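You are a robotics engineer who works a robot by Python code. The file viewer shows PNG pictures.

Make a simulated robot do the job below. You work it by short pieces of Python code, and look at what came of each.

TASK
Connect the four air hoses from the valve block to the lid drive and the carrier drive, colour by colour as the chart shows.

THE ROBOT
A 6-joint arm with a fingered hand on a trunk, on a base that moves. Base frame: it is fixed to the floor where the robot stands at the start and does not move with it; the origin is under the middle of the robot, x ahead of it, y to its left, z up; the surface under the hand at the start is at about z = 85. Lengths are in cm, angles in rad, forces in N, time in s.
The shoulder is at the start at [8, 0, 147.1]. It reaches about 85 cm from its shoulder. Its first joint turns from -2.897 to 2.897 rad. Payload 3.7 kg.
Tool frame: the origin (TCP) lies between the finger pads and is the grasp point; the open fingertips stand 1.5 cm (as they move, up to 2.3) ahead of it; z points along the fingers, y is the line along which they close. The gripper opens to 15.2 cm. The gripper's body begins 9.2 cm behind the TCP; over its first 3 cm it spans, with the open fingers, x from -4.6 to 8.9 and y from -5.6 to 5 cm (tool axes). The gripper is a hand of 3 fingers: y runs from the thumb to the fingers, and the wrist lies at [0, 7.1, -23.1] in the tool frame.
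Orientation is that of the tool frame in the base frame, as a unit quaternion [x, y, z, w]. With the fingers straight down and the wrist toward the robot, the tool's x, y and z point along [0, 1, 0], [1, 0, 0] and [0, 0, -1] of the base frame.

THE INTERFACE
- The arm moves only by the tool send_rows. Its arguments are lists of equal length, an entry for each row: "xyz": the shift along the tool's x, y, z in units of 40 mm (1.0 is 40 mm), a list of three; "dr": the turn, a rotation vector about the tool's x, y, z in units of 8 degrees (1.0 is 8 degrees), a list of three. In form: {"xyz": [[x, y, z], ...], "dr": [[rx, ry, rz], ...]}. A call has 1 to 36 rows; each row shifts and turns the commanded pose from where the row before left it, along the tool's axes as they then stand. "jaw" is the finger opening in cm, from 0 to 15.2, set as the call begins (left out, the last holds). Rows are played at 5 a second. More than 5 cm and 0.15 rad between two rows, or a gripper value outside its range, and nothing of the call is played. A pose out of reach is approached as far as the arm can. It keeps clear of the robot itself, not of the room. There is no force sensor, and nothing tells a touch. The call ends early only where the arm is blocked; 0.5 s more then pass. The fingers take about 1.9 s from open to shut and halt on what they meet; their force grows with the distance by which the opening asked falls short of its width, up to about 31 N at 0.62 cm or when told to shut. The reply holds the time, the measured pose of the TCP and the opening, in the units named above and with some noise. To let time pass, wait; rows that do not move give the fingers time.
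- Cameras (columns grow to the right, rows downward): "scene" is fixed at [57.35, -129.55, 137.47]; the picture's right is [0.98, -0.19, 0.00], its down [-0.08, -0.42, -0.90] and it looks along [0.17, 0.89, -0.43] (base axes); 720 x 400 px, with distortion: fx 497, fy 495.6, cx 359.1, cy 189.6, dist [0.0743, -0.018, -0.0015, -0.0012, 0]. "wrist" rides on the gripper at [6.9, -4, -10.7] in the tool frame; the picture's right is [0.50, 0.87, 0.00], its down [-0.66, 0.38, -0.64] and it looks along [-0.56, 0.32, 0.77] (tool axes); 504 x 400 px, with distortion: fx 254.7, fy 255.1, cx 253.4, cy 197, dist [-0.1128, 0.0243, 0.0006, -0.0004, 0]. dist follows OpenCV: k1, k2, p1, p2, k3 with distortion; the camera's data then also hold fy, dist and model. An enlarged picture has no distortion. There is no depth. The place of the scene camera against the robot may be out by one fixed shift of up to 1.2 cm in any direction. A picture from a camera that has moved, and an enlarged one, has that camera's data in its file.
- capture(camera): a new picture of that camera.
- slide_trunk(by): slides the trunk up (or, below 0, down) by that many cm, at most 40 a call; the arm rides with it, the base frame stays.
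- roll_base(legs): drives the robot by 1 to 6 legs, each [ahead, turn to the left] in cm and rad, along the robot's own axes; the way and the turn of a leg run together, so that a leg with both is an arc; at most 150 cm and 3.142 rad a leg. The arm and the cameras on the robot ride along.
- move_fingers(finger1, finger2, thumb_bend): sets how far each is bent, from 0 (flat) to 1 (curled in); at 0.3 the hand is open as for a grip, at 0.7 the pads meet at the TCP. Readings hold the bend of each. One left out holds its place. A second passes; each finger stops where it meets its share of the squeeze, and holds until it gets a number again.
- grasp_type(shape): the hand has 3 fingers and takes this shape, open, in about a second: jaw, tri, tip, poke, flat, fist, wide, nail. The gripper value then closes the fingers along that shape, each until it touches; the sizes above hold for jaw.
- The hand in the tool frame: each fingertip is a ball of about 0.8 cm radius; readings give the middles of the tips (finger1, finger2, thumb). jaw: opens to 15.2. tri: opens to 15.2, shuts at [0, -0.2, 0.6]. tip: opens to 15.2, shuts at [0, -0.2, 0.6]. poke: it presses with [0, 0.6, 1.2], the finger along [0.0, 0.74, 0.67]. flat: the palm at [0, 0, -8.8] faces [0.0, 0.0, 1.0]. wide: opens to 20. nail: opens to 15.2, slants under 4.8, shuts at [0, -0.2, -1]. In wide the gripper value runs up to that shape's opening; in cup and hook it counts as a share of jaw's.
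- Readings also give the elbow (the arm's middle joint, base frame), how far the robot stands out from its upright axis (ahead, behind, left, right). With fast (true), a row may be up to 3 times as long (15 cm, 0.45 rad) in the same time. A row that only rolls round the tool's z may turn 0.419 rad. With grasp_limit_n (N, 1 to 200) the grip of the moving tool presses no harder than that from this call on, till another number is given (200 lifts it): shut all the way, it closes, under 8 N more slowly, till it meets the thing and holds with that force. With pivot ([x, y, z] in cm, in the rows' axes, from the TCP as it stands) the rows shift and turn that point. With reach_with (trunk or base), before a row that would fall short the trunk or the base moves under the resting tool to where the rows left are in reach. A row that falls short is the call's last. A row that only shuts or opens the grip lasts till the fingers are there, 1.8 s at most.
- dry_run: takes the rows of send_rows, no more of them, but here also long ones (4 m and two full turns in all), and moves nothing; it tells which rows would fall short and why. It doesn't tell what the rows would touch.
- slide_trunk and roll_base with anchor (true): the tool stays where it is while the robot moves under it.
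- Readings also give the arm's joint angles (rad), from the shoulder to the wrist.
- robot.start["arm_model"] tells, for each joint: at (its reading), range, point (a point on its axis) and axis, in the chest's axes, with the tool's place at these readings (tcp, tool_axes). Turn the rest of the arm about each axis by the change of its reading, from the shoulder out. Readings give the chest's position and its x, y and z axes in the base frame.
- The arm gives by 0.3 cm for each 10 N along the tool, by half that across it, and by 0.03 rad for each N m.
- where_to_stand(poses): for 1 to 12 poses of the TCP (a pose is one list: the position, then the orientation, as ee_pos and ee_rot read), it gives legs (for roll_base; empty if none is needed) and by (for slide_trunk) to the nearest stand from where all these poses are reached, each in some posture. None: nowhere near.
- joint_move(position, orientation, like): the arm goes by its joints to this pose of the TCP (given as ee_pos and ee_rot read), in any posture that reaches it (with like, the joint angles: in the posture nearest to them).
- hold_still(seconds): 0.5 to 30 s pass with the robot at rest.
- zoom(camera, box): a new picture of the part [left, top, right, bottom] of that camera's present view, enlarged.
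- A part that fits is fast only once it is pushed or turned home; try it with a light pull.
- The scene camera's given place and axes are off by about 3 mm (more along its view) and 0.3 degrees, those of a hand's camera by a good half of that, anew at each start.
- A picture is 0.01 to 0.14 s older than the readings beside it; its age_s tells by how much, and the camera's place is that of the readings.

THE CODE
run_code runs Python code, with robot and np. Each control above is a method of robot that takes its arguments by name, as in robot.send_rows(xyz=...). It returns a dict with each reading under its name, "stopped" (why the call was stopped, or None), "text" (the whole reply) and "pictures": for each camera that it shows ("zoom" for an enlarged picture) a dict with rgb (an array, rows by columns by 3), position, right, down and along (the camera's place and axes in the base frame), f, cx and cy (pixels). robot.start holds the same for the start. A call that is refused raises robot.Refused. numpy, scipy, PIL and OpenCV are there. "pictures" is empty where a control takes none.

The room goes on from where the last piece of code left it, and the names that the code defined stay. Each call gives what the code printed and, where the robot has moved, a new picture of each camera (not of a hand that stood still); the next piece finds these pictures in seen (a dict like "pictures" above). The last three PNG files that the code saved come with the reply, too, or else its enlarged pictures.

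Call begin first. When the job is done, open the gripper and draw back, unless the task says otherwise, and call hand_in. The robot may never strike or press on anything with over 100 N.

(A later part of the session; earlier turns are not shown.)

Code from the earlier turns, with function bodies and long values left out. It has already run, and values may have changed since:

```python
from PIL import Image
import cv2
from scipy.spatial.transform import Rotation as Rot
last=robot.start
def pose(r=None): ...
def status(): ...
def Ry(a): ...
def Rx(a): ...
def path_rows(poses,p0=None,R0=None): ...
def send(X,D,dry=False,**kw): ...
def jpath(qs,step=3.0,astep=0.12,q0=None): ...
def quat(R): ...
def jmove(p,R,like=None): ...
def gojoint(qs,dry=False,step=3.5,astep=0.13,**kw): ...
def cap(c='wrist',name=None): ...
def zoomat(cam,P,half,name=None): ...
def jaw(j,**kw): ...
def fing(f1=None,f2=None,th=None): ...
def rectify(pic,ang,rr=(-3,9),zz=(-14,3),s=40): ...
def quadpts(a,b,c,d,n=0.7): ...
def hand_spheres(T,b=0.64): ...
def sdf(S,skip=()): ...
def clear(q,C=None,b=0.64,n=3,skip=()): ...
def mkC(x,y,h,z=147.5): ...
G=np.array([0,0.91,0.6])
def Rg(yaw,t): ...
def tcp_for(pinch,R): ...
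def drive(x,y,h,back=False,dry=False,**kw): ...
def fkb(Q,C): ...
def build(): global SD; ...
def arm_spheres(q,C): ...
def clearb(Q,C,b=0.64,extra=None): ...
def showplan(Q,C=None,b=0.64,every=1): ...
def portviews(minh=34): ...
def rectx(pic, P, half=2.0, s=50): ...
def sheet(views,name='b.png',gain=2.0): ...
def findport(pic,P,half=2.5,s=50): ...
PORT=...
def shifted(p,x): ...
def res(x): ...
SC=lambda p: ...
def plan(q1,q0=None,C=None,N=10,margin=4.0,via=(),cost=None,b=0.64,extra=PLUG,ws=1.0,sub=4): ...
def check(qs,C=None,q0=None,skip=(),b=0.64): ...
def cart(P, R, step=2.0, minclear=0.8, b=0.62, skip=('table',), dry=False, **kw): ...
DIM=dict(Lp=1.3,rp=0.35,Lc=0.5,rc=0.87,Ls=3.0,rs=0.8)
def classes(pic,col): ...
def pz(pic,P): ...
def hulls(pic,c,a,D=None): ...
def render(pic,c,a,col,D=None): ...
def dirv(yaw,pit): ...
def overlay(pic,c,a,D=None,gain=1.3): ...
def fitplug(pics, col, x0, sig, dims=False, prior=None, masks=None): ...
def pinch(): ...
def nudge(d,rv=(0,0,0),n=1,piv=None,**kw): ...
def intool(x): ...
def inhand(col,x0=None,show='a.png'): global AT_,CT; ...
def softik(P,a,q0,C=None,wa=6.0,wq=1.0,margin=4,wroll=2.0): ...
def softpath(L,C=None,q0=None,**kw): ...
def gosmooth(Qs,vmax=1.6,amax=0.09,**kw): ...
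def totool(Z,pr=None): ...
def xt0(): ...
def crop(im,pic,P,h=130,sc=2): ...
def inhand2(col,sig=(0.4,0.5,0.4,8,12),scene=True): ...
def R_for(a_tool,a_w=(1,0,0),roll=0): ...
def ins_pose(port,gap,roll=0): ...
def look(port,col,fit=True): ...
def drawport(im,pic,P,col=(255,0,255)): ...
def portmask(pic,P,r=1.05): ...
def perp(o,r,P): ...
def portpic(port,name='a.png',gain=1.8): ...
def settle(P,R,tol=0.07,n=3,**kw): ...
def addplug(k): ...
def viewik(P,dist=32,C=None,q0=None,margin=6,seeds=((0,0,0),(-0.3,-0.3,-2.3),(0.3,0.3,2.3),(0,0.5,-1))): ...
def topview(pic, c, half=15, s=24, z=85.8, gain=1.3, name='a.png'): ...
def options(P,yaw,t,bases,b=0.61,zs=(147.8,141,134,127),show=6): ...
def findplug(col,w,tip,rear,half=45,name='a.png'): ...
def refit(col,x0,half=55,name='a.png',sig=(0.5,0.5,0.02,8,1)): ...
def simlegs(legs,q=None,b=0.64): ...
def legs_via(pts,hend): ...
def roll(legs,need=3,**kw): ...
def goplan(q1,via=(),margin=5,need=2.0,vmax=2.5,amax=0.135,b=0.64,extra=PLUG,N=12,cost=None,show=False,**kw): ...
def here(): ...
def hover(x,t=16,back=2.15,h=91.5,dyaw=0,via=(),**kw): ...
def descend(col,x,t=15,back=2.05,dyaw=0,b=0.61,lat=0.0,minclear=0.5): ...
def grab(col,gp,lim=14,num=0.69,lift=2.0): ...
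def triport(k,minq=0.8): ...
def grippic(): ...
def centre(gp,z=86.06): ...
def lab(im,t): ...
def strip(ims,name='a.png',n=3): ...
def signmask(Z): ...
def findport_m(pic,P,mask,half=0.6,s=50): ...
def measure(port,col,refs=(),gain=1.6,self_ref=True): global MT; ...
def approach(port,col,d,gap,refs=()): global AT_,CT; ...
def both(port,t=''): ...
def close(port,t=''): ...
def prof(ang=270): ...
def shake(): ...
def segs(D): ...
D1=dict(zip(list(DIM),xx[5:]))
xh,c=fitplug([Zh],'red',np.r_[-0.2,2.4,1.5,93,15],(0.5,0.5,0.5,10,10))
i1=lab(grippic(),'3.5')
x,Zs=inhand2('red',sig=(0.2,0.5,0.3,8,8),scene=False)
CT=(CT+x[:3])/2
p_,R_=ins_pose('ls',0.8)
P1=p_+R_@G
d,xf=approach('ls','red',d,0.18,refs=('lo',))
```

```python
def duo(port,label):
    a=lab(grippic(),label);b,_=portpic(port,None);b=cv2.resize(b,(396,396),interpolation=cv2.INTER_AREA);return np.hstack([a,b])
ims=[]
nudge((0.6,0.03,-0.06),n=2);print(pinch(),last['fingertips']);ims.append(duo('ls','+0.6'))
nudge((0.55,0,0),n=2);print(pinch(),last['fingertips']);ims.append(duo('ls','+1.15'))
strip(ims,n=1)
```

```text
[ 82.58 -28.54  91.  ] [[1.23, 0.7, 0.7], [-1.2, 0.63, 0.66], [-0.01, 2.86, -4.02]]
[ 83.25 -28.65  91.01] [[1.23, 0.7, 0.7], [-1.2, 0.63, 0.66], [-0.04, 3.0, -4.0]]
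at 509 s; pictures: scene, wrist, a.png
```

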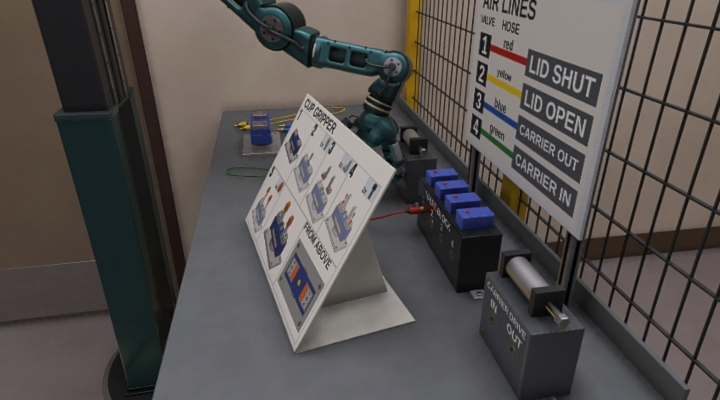

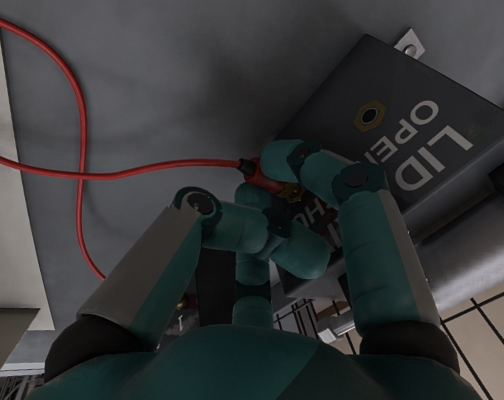

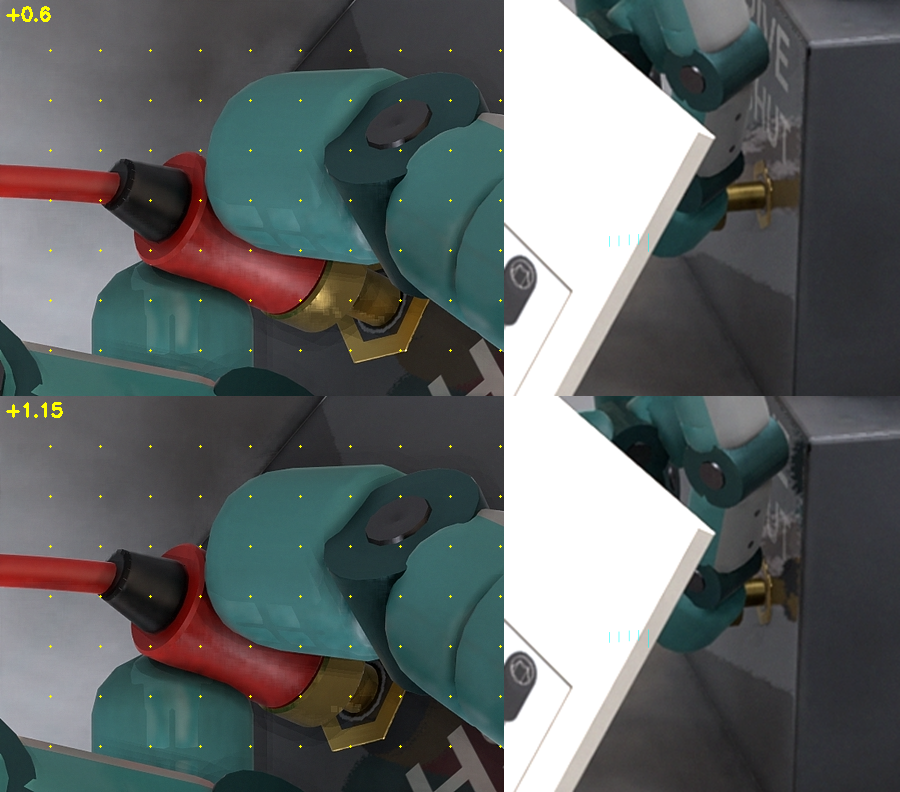

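```python
ims=[]
nudge((0.3,0.03,0),n=2);print(pinch(),last['fingertips']);ims.append(duo('ls','+1.45'))
nudge((0.3,0,0),n=2);print(pinch(),last['fingertips']);ims.append(duo('ls','+1.75'))
strip(ims,n=1);print(clear(np.array(last['joint angles']),None,0.66,3))
```

```text
[ 83.29 -28.55  90.85] [[1.23, 0.7, 0.7], [-1.2, 0.63, 0.66], [-0.04, 3.0, -4.0]]
[ 83.39 -28.66  90.94] [[1.2, 0.74, 0.53], [-1.14, 0.6, 0.55], [-0.04, 3.0, -4.0]]
[('hand-lid', 0.5), ('hand-lidc', 2.1), ('hand-table', 5.1)]
at 510 s; pictures: scene, wrist, a.png
```

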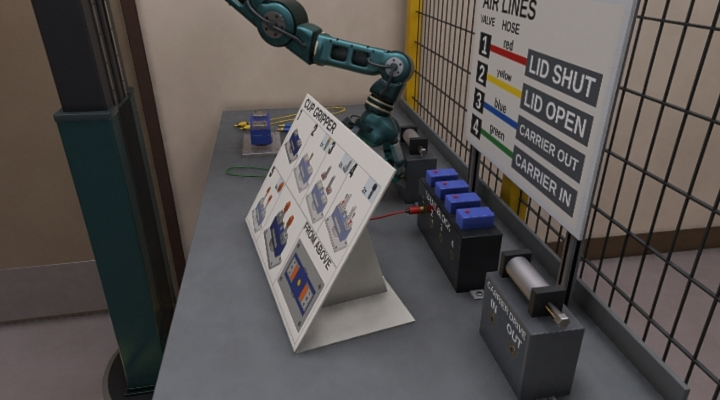

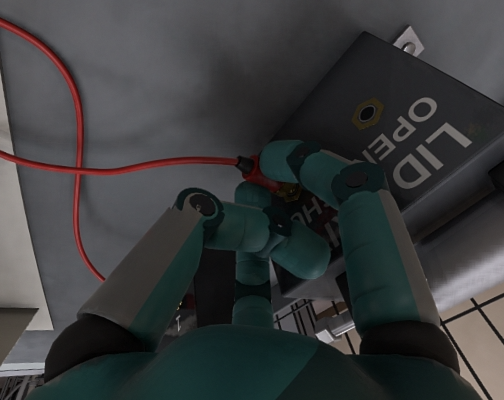

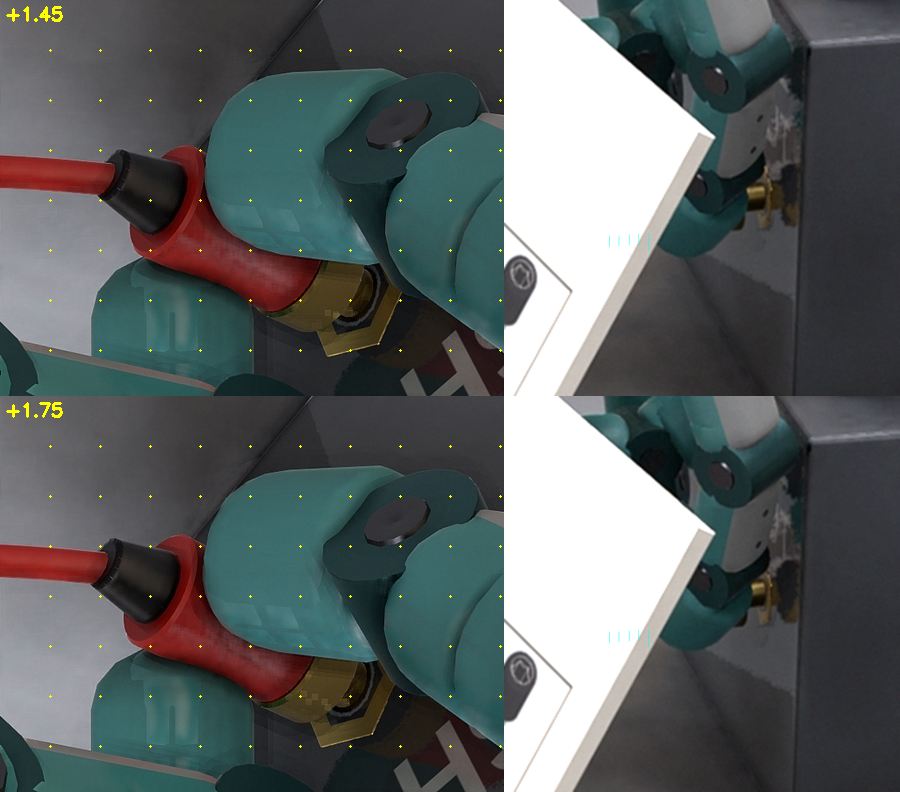

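```python
ims=[]
nudge((-0.45,0,0),n=2);print(pinch())
fing(0.63,0.63,None);ims.append(duo('ls','0.63'))
fing(0.6,0.6,None)
Pp=np.array(PORT['ls'])
cart((81.1,Pp[1],90.7),Rg(0,14),step=1.0,b=0.6);settle((81.1,Pp[1],90.7),Rg(0,14))
ims.append(duo('ls','behind'))
strip(ims,n=1)
```

```text
[ 83.36 -28.64  91.  ]
[0.62, 0.63, 1.0] [[2.01, 1.11, 0.61], [-1.97, 1.09, 0.57], [0.0, 2.93, -4.1]] 3.85
[0.6, 0.6, 0.99] [[2.26, 1.34, 0.67], [-2.47, 1.38, 0.58], [0.0, 2.93, -4.1]] 3.92
cart: worst ('hand-lid', 1.0) ikerr 0.0 q [ 0.49  0.64  0.    0.88 -0.22 -1.92 -0.53]
  pinch [ 81.3  -28.73  90.63] ang err [ 0.03 -0.02 -0.24]
  settled [ 80.99 -28.61  90.66]
at 515 s; pictures: scene, wrist, a.png
```

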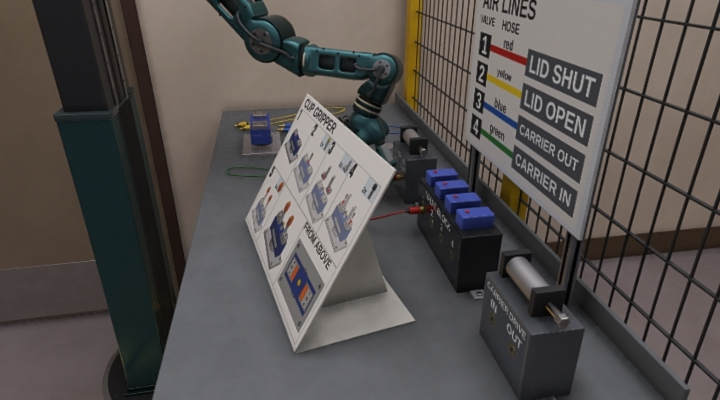

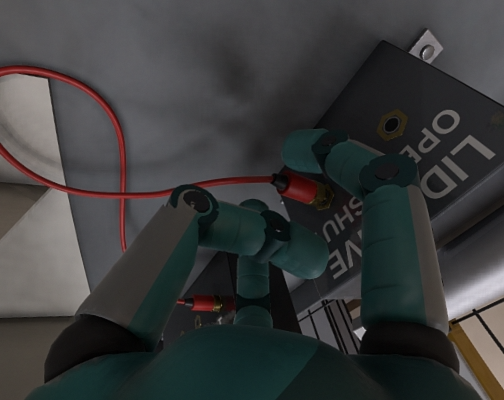

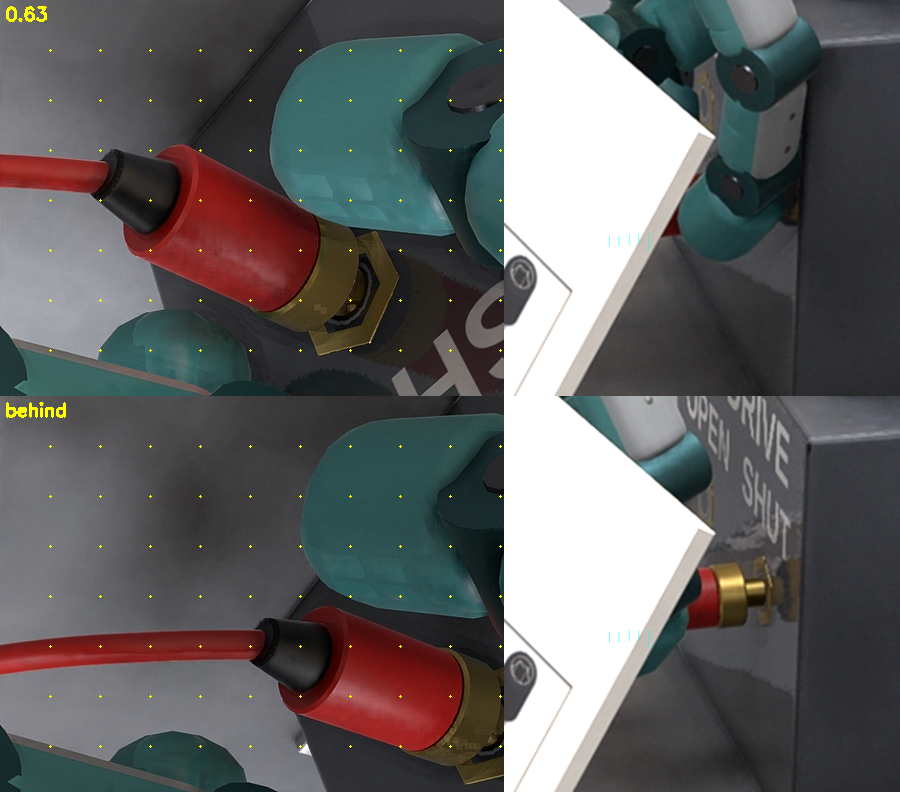

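```python
ims=[]
fing(0.68,0.68,None);ims.append(duo('ls','0.68'))
x0=pinch()[0];print(x0)
nudge((82.0-x0,0.03,0.04),n=3);print(pinch(),last['fingertips'])
nudge((0.6,0,0),n=2);print(pinch(),last['fingertips']);ims.append(duo('ls','82.6'))
strip(ims,n=1)
```

```text
[0.68, 0.68, 1.0] [[1.08, 0.58, 0.6], [-1.04, 0.58, 0.74], [0.0, 2.93, -4.1]] 3.73
81.00792031603297
[ 81.93 -28.69  90.85] [[1.08, 0.58, 0.6], [-0.97, 0.65, 0.54], [-0.04, 2.95, -4.22]]
[ 82.1  -28.67  90.8 ] [[1.08, 0.58, 0.6], [-0.97, 0.41, 0.74], [-0.04, 2.95, -4.22]]
at 519 s; pictures: scene, wrist, a.png
```

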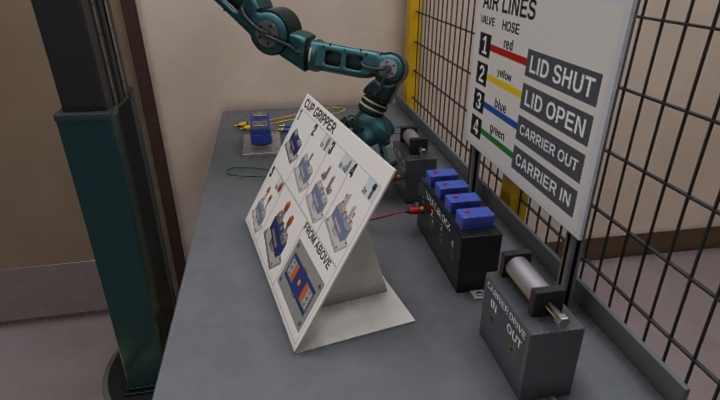

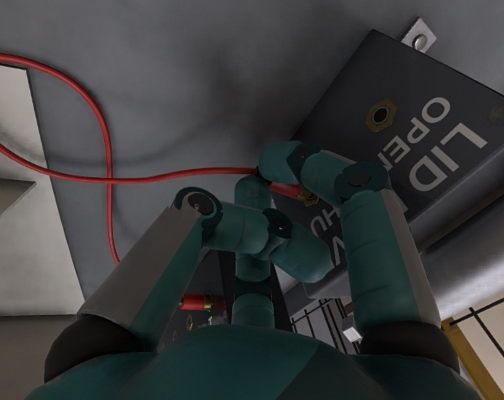

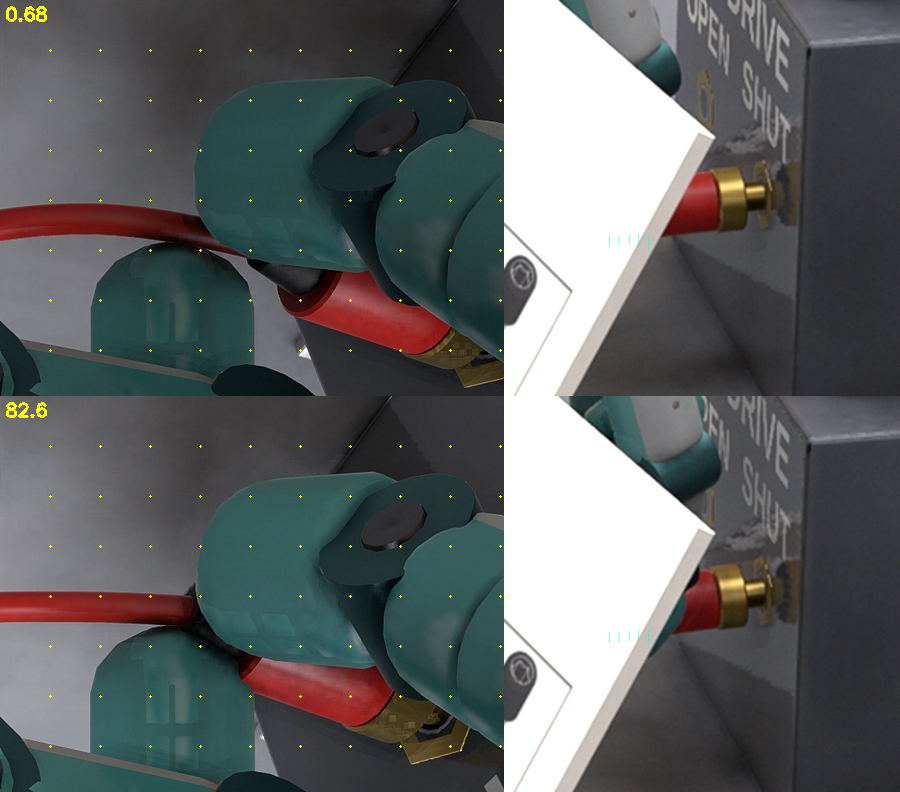

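```python
ims=[]
nudge((0.35,0.05,-0.15),n=2);print(pinch(),last['fingertips']);ims.append(duo('ls','82.95'))
nudge((0.3,0,0),n=2);print(pinch(),last['fingertips']);ims.append(duo('ls','83.25'))
strip(ims,n=1)
```

```text
[ 82.36 -28.49  90.54] [[0.69, 0.4, 0.7], [-1.36, 0.83, 0.39], [-0.04, 2.95, -4.22]]
[ 82.34 -28.49  90.51] [[0.99, 0.63, 0.43], [-1.28, 0.71, 0.69], [-0.04, 2.95, -4.22]]
at 521 s; pictures: scene, wrist, a.png
```

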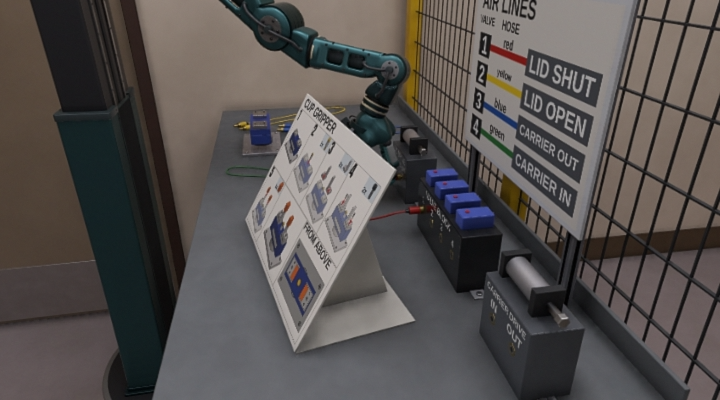

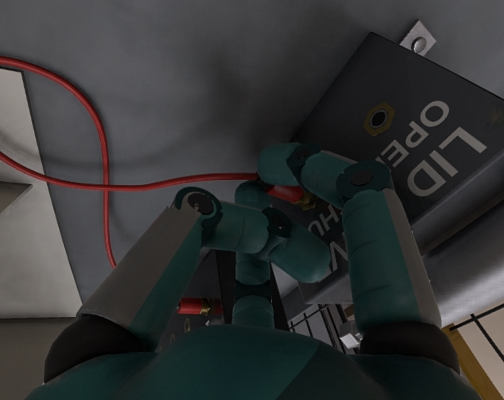

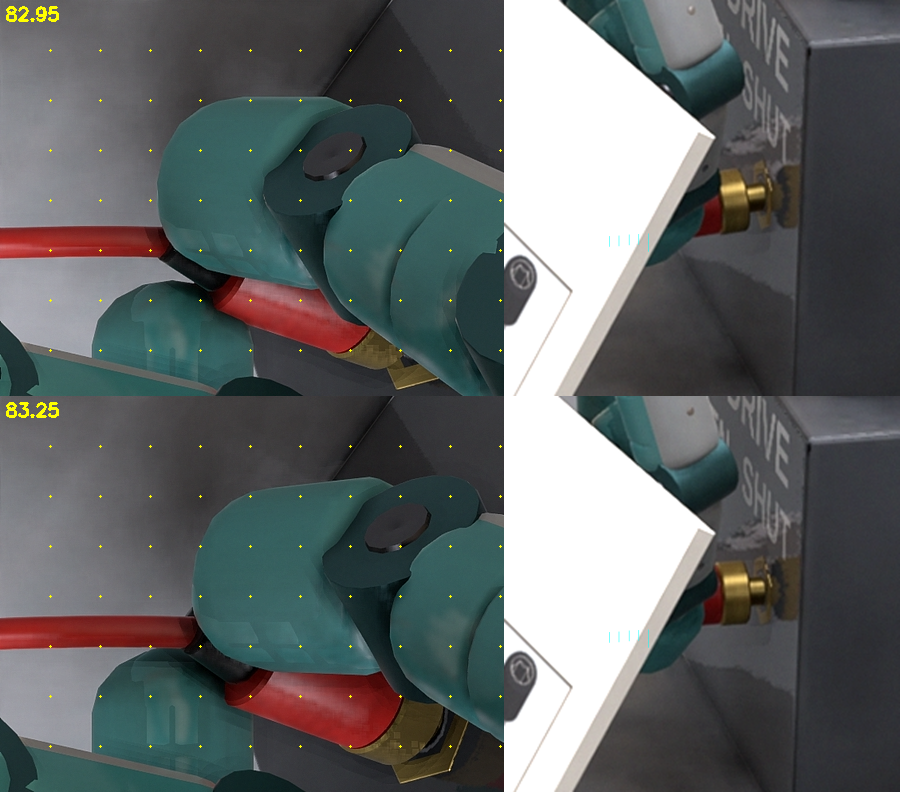

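```python
ims=[]
nudge((-1.6,0,0.1),n=4);print(pinch(),last['fingertips'],last['bend']);ims.append(duo('ls','back'))
settle((81.6,Pp[1],90.66),Rg(0,14))
fing(0.74,0.74,None);ims.append(duo('ls','0.74'))
strip(ims,n=1)
```

```text
[ 81.71 -28.51  90.78] [[0.81, 0.46, 0.52], [-0.95, 0.61, 0.61], [0.01, 2.97, -3.98]] [0.7, 0.68, 1.0]
  settled [ 81.56 -28.5   90.7 ]
[0.71, 0.71, 1.0] [[0.55, 0.27, 0.31], [-0.58, 0.43, 0.4], [0.01, 2.87, -4.21]] 3.76
at 525 s; pictures: scene, wrist, a.png
```

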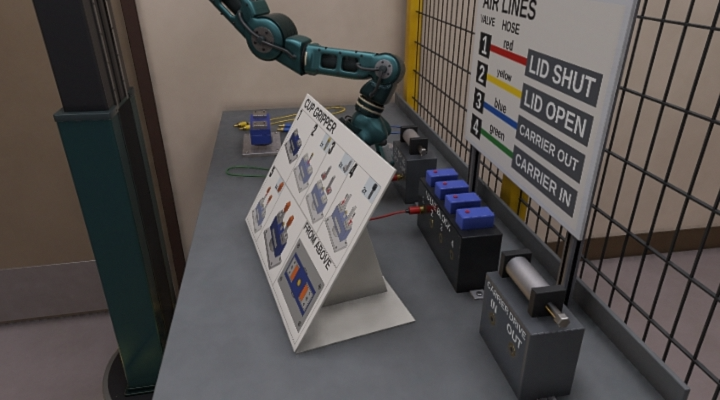

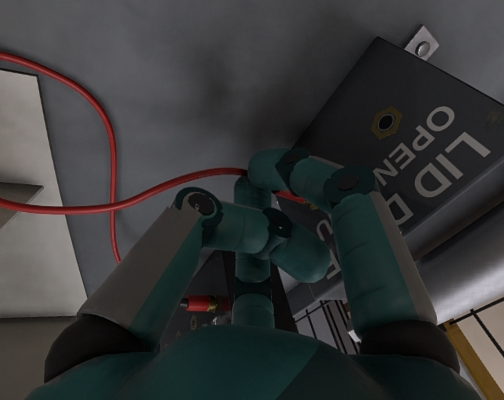

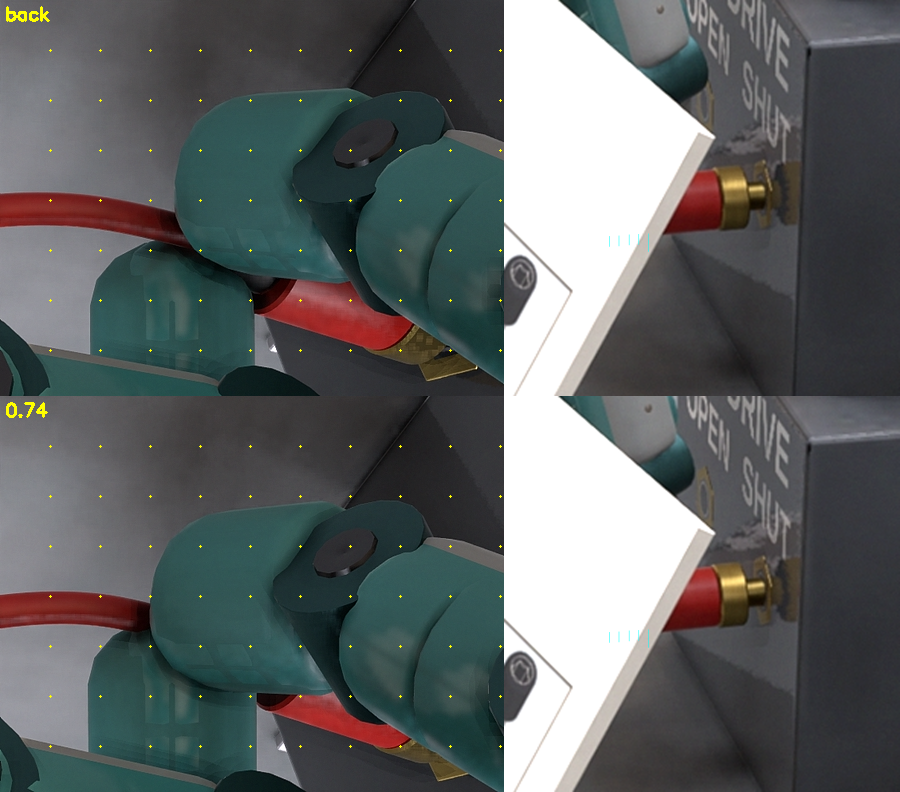

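```python
ims=[]
nudge((0.8,-0.05,-0.15),n=3);print(pinch(),last['fingertips']);ims.append(duo('ls','82.36'))
nudge((0.5,0,0),n=2);print(pinch(),last['fingertips']);ims.append(duo('ls','82.86'))
nudge((0.4,0,0),n=2);print(pinch(),last['fingertips']);ims.append(duo('ls','83.26'))
strip(ims,n=1)
```

```text
[ 81.59 -28.62  90.75] [[0.48, 0.28, 0.24], [-0.58, 0.43, 0.4], [0.01, 2.87, -4.21]]
[ 81.68 -28.66  90.49] [[0.48, 0.28, 0.24], [-0.58, 0.43, 0.4], [0.01, 2.87, -4.21]]
[ 81.72 -28.65  90.47] [[0.48, 0.28, 0.24], [-0.58, 0.43, 0.4], [-0.01, 2.97, -4.02]]
at 528 s; pictures: scene, wrist, a.png
```

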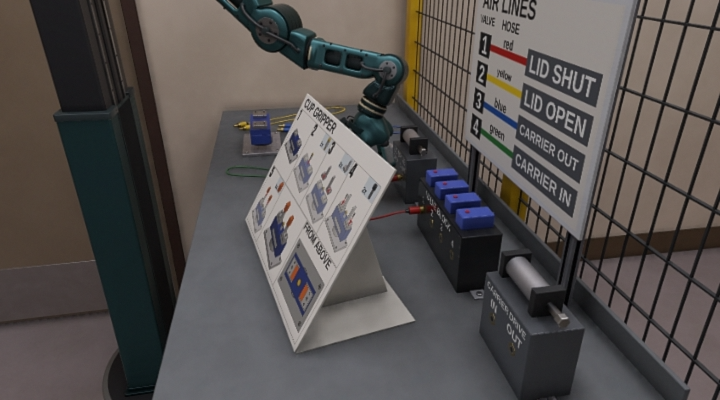

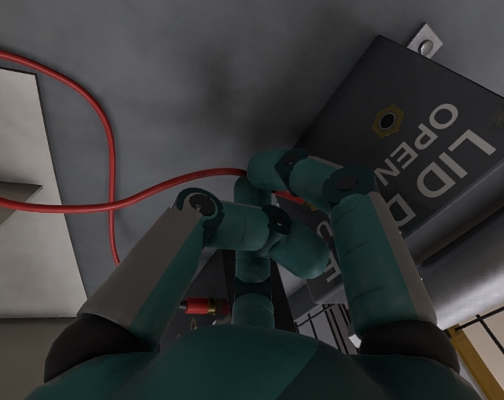

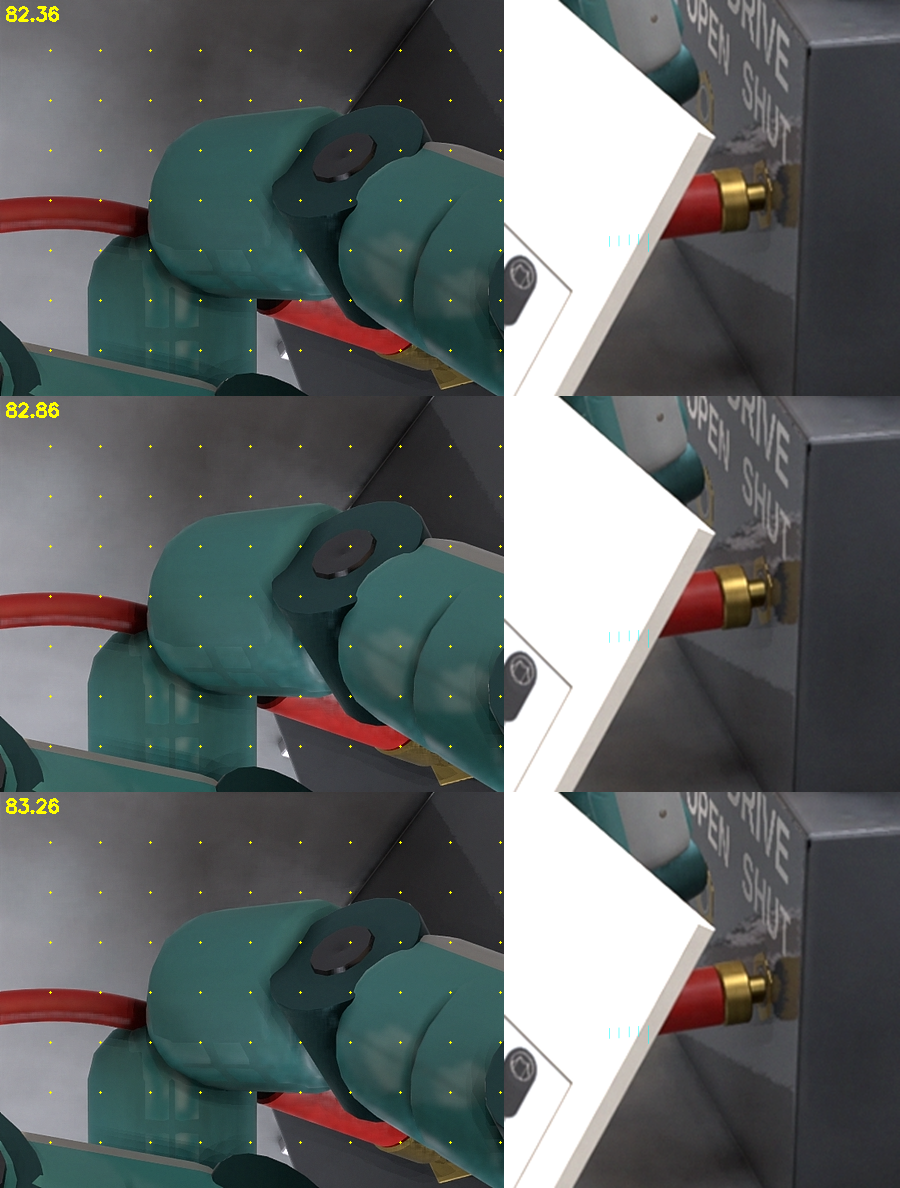

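```python
p,R=pose();print('ang err',np.degrees(Rot.from_matrix(R@Rg(0,14).T).as_rotvec()),last['joint angles']);print(last['text'][:1500])
ims=[]
nudge((-1.7,0,0.15),n=4);print(pinch(),last['fingertips'],last['joint angles']);ims.append(duo('ls','back'))
p,R=pose();print('ang err',np.degrees(Rot.from_matrix(R@Rg(0,14).T).as_rotvec()))
fing(0.62,0.62,None);ims.append(duo('ls','open'))
strip(ims,n=1)
```

```text
ang err [ 0.26  1.1  -0.13] [0.48, 0.735, 0.0, 0.684, -0.22, -1.843, -0.499]
t: 528.1
ee_pos: [80.7, -28.65, 90.85]
ee_rot: [0.704, 0.702, 0.081, 0.078]
opening: 3.56
shape: fingers
bend: [0.72, 0.71, 1.0]
fingertips: [[0.48, 0.28, 0.24], [-0.58, 0.43, 0.4], [-0.01, 2.97, -4.02]]
joint angles: [0.48, 0.735, 0.0, 0.684, -0.22, -1.843, -0.499]
elbow: [60.57, -16.88, 122.12]
joints allow a turn about the tool's z of: [3.491, -2.443]
trunk travel left (down, up): [-81.2, 2.8]
robot x, y, heading: [30.17, -4.63, -0.007]
stands out: [58.7, 26.8, 30.4, 30.4]
chest position: [29.57, -4.78, 145.08]
chest axes: [[1.0, -0.0074, 0.0039], [0.0074, 1.0, -0.0001], [-0.0039, 0.0001, 1.0]]
[ 81.67 -28.56  90.66] [[0.48, 0.28, 0.24], [-0.58, 0.43, 0.4], [-0.03, 2.95, -4.21]] [0.487, 0.667, 0.0, 0.833, -0.222, -1.894, -0.527]
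ang err [-0.02 -0.13  0.16]
[0.62, 0.62, 1.0] [[2.12, 1.21, 0.55], [-2.09, 1.19, 0.54], [-0.03, 2.95, -4.21]] 3.97
at 530 s; pictures: scene, wrist, a.png
```

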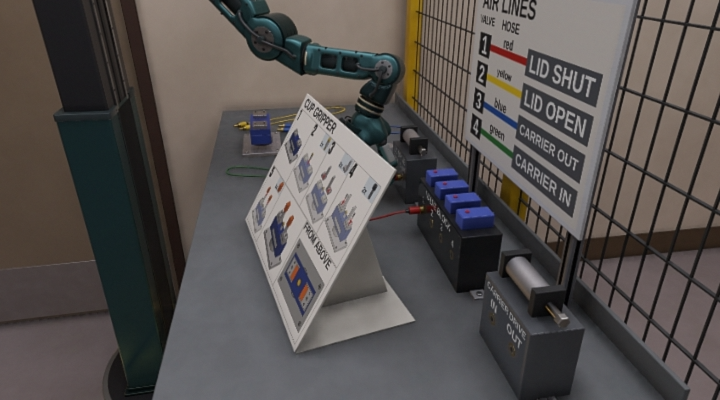

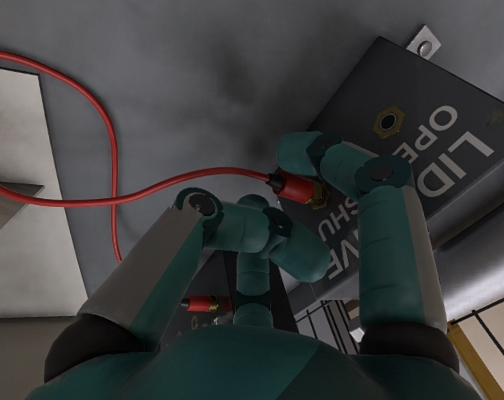

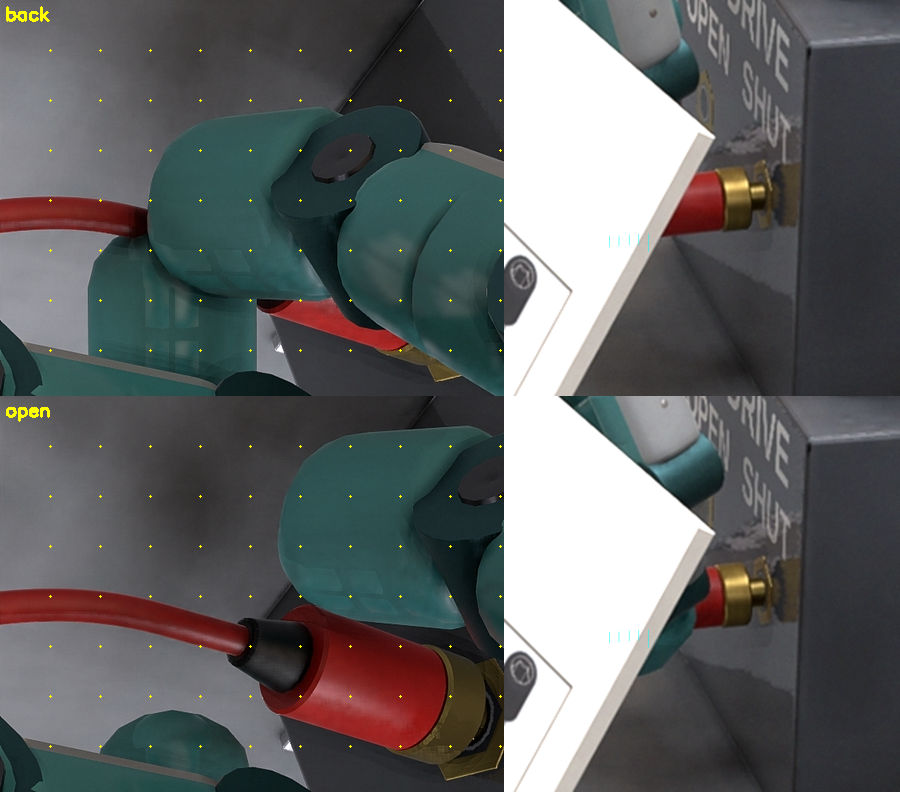

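```python
def trio(port,label):
    P=np.array(PORT[port]);a=lab(grippic(),label);b,_=portpic(port,None);b=cv2.resize(b[190:590,200:700],(495,396),interpolation=cv2.INTER_AREA)
    return np.hstack([a,b])
def plugat(port,col,gap=0.4):
    P=np.array(PORT[port]);Z=zoomat('wrist',P-[2,0,0],55)
    x,c=fitplug([Z],col,np.r_[P-[gap,0,0.2],0,0],(0.3,0.1,0.1,5,3),masks=[portmask(Z,P)]);print('plug',x,round(c),'rear',x[:3]-DIM['Ls']*dirv(x[3],x[4]))
    return x,overlay(Z,x[:3],dirv(x[3],x[4]))
xp,im=plugat('ls','red');Image.fromarray(im).save('b.png')
ims=[]
cart((81.3,Pp[1],90.3),Rg(0,14),step=0.5,b=0.62);settle((81.3,Pp[1],90.3),Rg(0,14))
fing(0.71,0.71,None);ims.append(trio('ls','0.71'));print(pinch(),last['chest position'])
nudge((0.9,0,0),n=3);print(pinch(),last['fingertips'],last['chest position']);ims.append(trio('ls','82.2'))
strip(ims,n=1)
```

```text
plug [ 84.88 -28.51  90.66   0.73   3.03] 179 rear [ 82.13 -28.54  90.52]
cart: worst ('hand-lid', 2.7) ikerr 0.0 q [ 0.49  0.66  0.    0.82 -0.22 -1.88 -0.53]
  pinch [ 81.32 -28.63  90.4 ] ang err [ 0.02 -0.03 -0.16]
  settled [ 81.21 -28.55  90.31]
[0.69, 0.69, 1.0] [[0.84, 0.56, 0.53], [-0.92, 0.53, 0.67], [0.04, 2.93, -4.03]] 3.8
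[ 81.37 -28.56  90.33] [30.08, -4.83, 145.18]
[ 81.69 -28.63  90.23] [[0.82, 0.51, 0.59], [-0.79, 0.53, 0.64], [0.02, 2.9, -4.2]] [29.79, -4.91, 145.29]
at 535 s; pictures: scene, wrist, b.png, a.png
```

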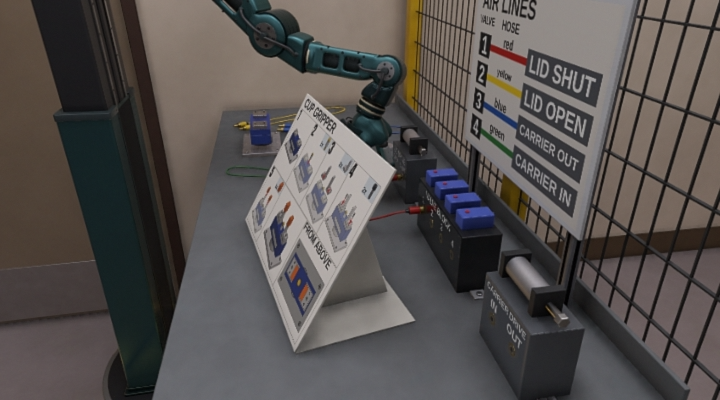

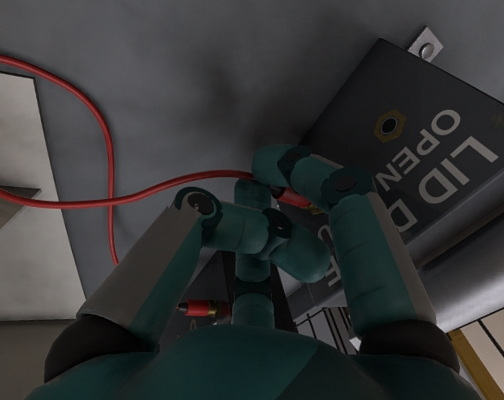

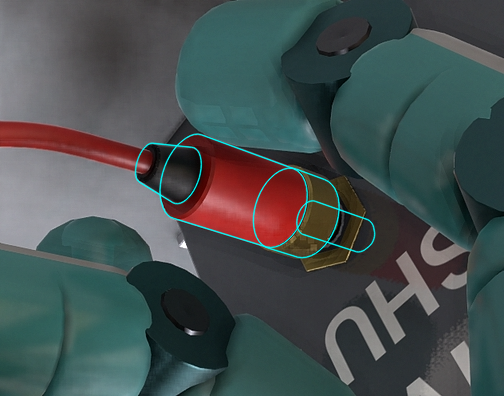

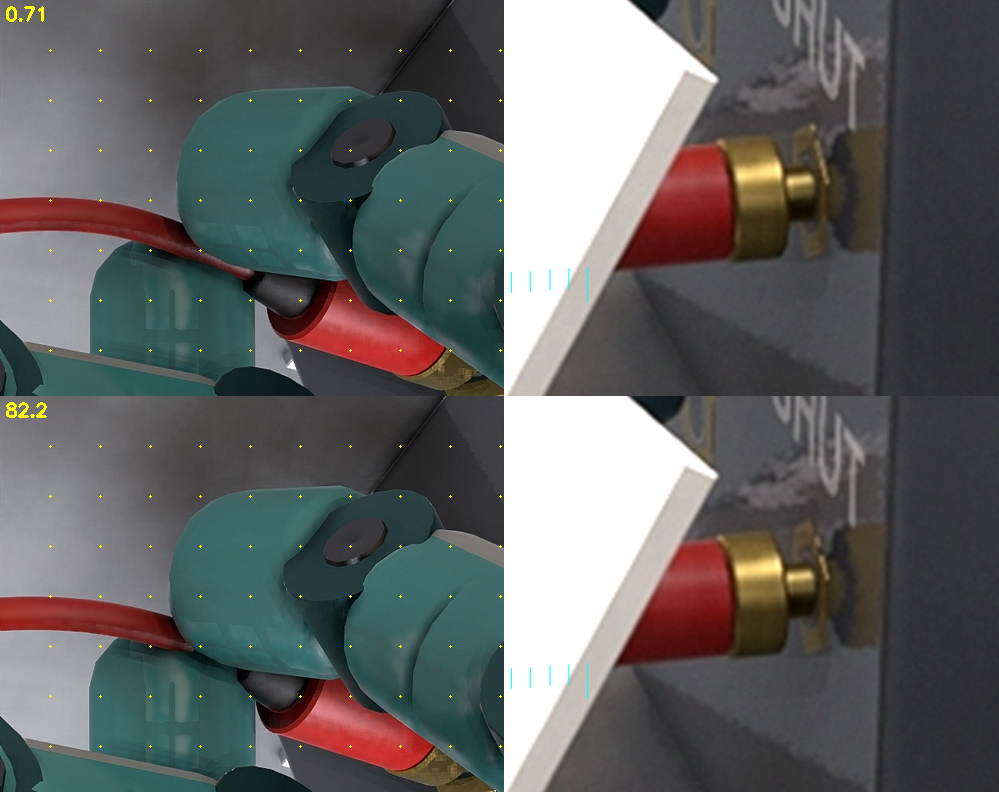

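```python
ims=[]
nudge((0.45,0.03,0.03),n=2);print(pinch(),last['fingertips'],last['chest position']);ims.append(trio('ls','82.65'))
nudge((0.45,0,0.03),n=2);print(pinch(),last['fingertips'],last['chest position']);ims.append(trio('ls','83.1'))
strip(ims,n=1)
```

```text
[ 81.7  -28.51  90.25] [[0.79, 0.37, 0.61], [-0.86, 0.39, 0.63], [0.0, 2.93, -4.2]] [29.63, -5.02, 145.27]
[ 82.07 -28.41  90.23] [[0.87, 0.34, 0.51], [-0.63, 0.38, 0.56], [-0.01, 2.93, -3.94]] [29.62, -5.03, 145.27]
at 537 s; pictures: scene, wrist, a.png
```

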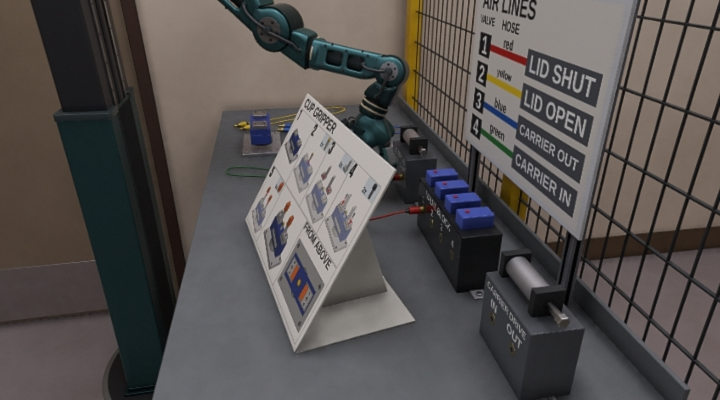

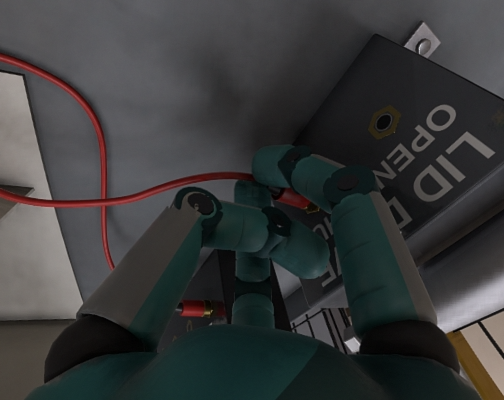

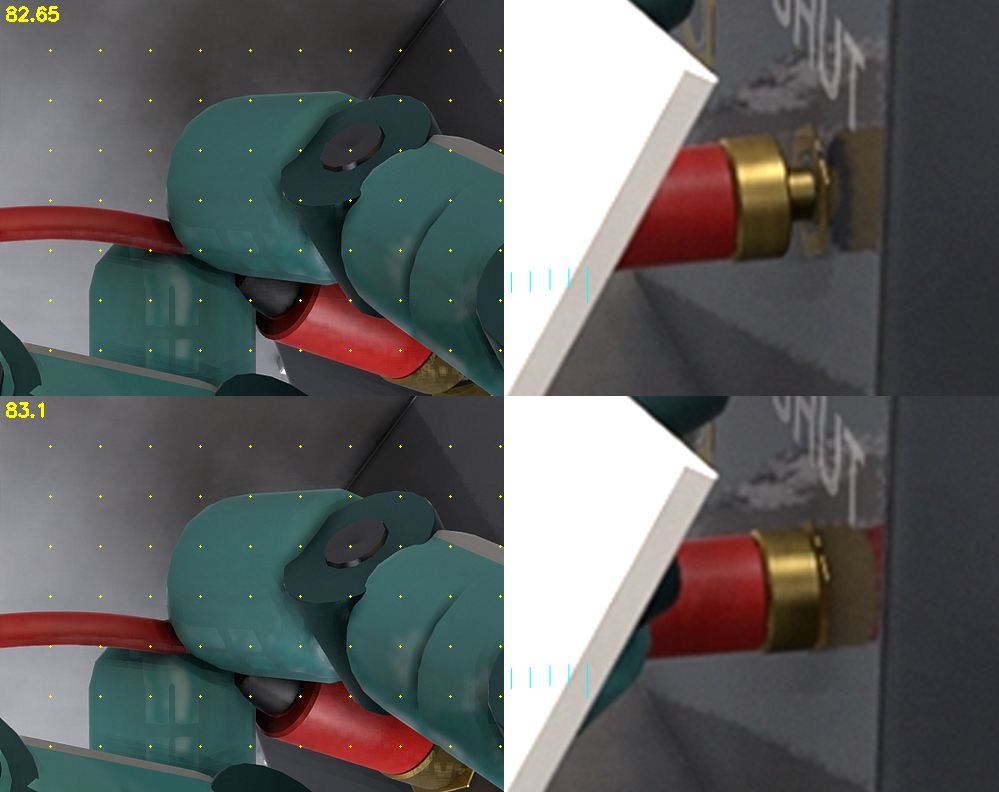

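```python
ims=[]
nudge((-1.0,-0.1,0),n=3);print(pinch(),last['fingertips'],last['chest position'])
nudge((-0.4,0,0),n=2);print(pinch(),last['fingertips'],last['chest position']);ims.append(trio('ls','pull'))
fing(0.62,0.62,None)
nudge((-1.0,0,0.5),n=2);nudge((-1.0,0,3.0),n=3);print(pinch());ims.append(trio('ls','clear'))
strip(ims,n=1);addplug('ls')
```

```text
[ 82.08 -28.61  90.41] [[0.81, 0.55, 0.6], [-0.83, 0.52, 0.61], [-0.04, 2.89, -4.25]] [29.81, -4.93, 145.25]
[ 81.84 -28.59  90.44] [[0.81, 0.55, 0.6], [-0.83, 0.52, 0.61], [-0.04, 2.89, -4.25]] [30.02, -4.97, 145.2]
[0.62, 0.62, 1.0] [[2.06, 1.23, 0.67], [-1.98, 1.2, 0.65], [-0.03, 2.84, -4.08]] 3.95
[ 80.24 -28.57  92.35]
at 542 s; pictures: scene, wrist, a.png
```

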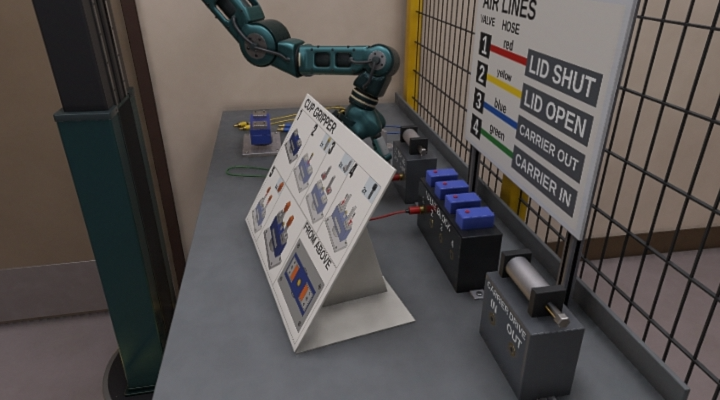

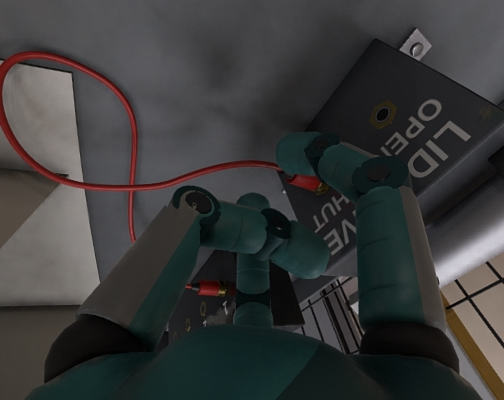

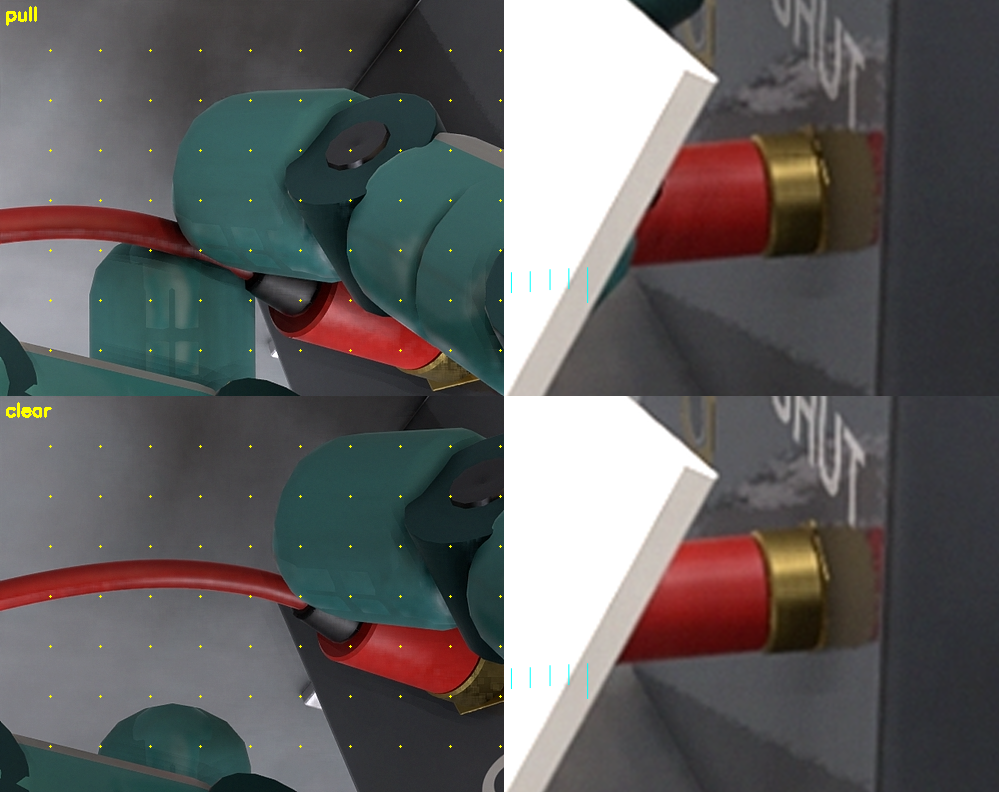

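```python
print(last['stopped'],last['joint angles'])
cart((81.8,Pp[1],90.4),Rg(0,14),step=0.8,b=0.62);settle((81.8,Pp[1],90.35),Rg(0,14),0.12,2)
def pulltest(port,d=0.55):
    fing(0.70,0.70,None);c0=np.array(last['chest position']);p0=pinch()
    a=dirv(0,0);nudge(-d*a,n=3);print('pull: pinch moved',pinch()-p0,'chest',np.array(last['chest position'])-c0);im=trio(port,'pull')
    nudge(d*a*0.7,n=2);fing(0.62,0.62,None);return im
im=pulltest('ls');Image.fromarray(im).save('a.png')
cart((80.5,Pp[1],95),Rg(0,6),step=1.2,b=0.62);status()
```

```text
None [0.499, 0.606, 0.0, 1.011, -0.236, -2.009, -0.565]
cart: worst ('hand-plugls', 0.4) ikerr 0.0 q [ 0.48  0.68  0.    0.79 -0.22 -1.87 -0.51]
Traceback (most recent call last):
  File "code151", line 3, in <module>
    cart((81.8,Pp[1],90.4),Rg(0,14),step=0.8,b=0.62);settle((81.8,Pp[1],90.35),Rg(0,14),0.12,2)
    ~~~~^^^^^^^^^^^^^^^^^^^^^^^^^^^^^^^^^^^^^^^^^^^^
  File "code41", line 12, in cart
    if worst[1]<minclear or emax>0.25:raise RuntimeError('not run')
                                      ^^^^^^^^^^^^^^^^^^^^^^^^^^^^^
RuntimeError: not run
at 542 s; pictures: none, as the robot has not moved
```

```python
SK=('table','plugls')
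cart((81.0,Pp[1],91.0),Rg(0,14),step=0.8,b=0.62,skip=SK)
cart((81.8,Pp[1],90.4),Rg(0,14),step=0.8,b=0.62,skip=SK);settle((81.8,Pp[1],90.35),Rg(0,14),0.12,2)
def pulltest(port,d=0.55):
    fing(0.70,0.70,None);c0=np.array(last['chest position']);p0=pinch()
    a=dirv(0,0);nudge(-d*a,n=3);print('pull: pinch moved',pinch()-p0,'chest',np.array(last['chest position'])-c0);im=trio(port,'pull')
    nudge(d*a*0.7,n=2);fing(0.62,0.62,None);return im
im=pulltest('ls');Image.fromarray(im).save('a.png')
cart((80.0,Pp[1],95),Rg(0,5),step=1.2,b=0.62,skip=SK);status()
```

```text
cart: worst ('hand-lid', 3.0) ikerr 0.0 q [ 0.49  0.64  0.    0.89 -0.23 -1.93 -0.53]
  pinch [ 81.   -28.71  91.09] ang err [-0.15 -0.02 -0.1 ]
cart: worst ('hand-lid', 2.2) ikerr 0.0 q [ 0.48  0.68  0.    0.8  -0.22 -1.87 -0.51]
  pinch [ 81.89 -28.56  90.36] ang err [ 0.01  0.14 -0.08]
  settled [ 81.89 -28.56  90.36]
[0.69, 0.68, 1.0] [[0.78, 0.51, 0.67], [-1.03, 0.66, 0.71], [0.01, 2.91, -3.99]] 3.85
pull: pinch moved [-0.57 -0.01 -0.  ] chest [0.01 0.02 0.  ]
[0.62, 0.62, 1.0] [[1.96, 1.27, 0.64], [-2.06, 1.23, 0.6], [0.01, 2.97, -4.12]] 3.9
cart: worst ('hand-lid', 2.6) ikerr 1.28 q [ 0.47  0.85  0.    0.58 -0.29 -2.01 -0.53]
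Traceback (most recent call last):
  File "code152", line 10, in <module>
    cart((80.0,Pp[1],95),Rg(0,5),step=1.2,b=0.62,skip=SK);status()
    ~~~~^^^^^^^^^^^^^^^^^^^^^^^^^^^^^^^^^^^^^^^^^^^^^^^^^
  File "code41", line 12, in cart
    if worst[1]<minclear or emax>0.25:raise RuntimeError('not run')
                                      ^^^^^^^^^^^^^^^^^^^^^^^^^^^^^
RuntimeError: not run
at 547 s; pictures: scene, wrist, a.png
```

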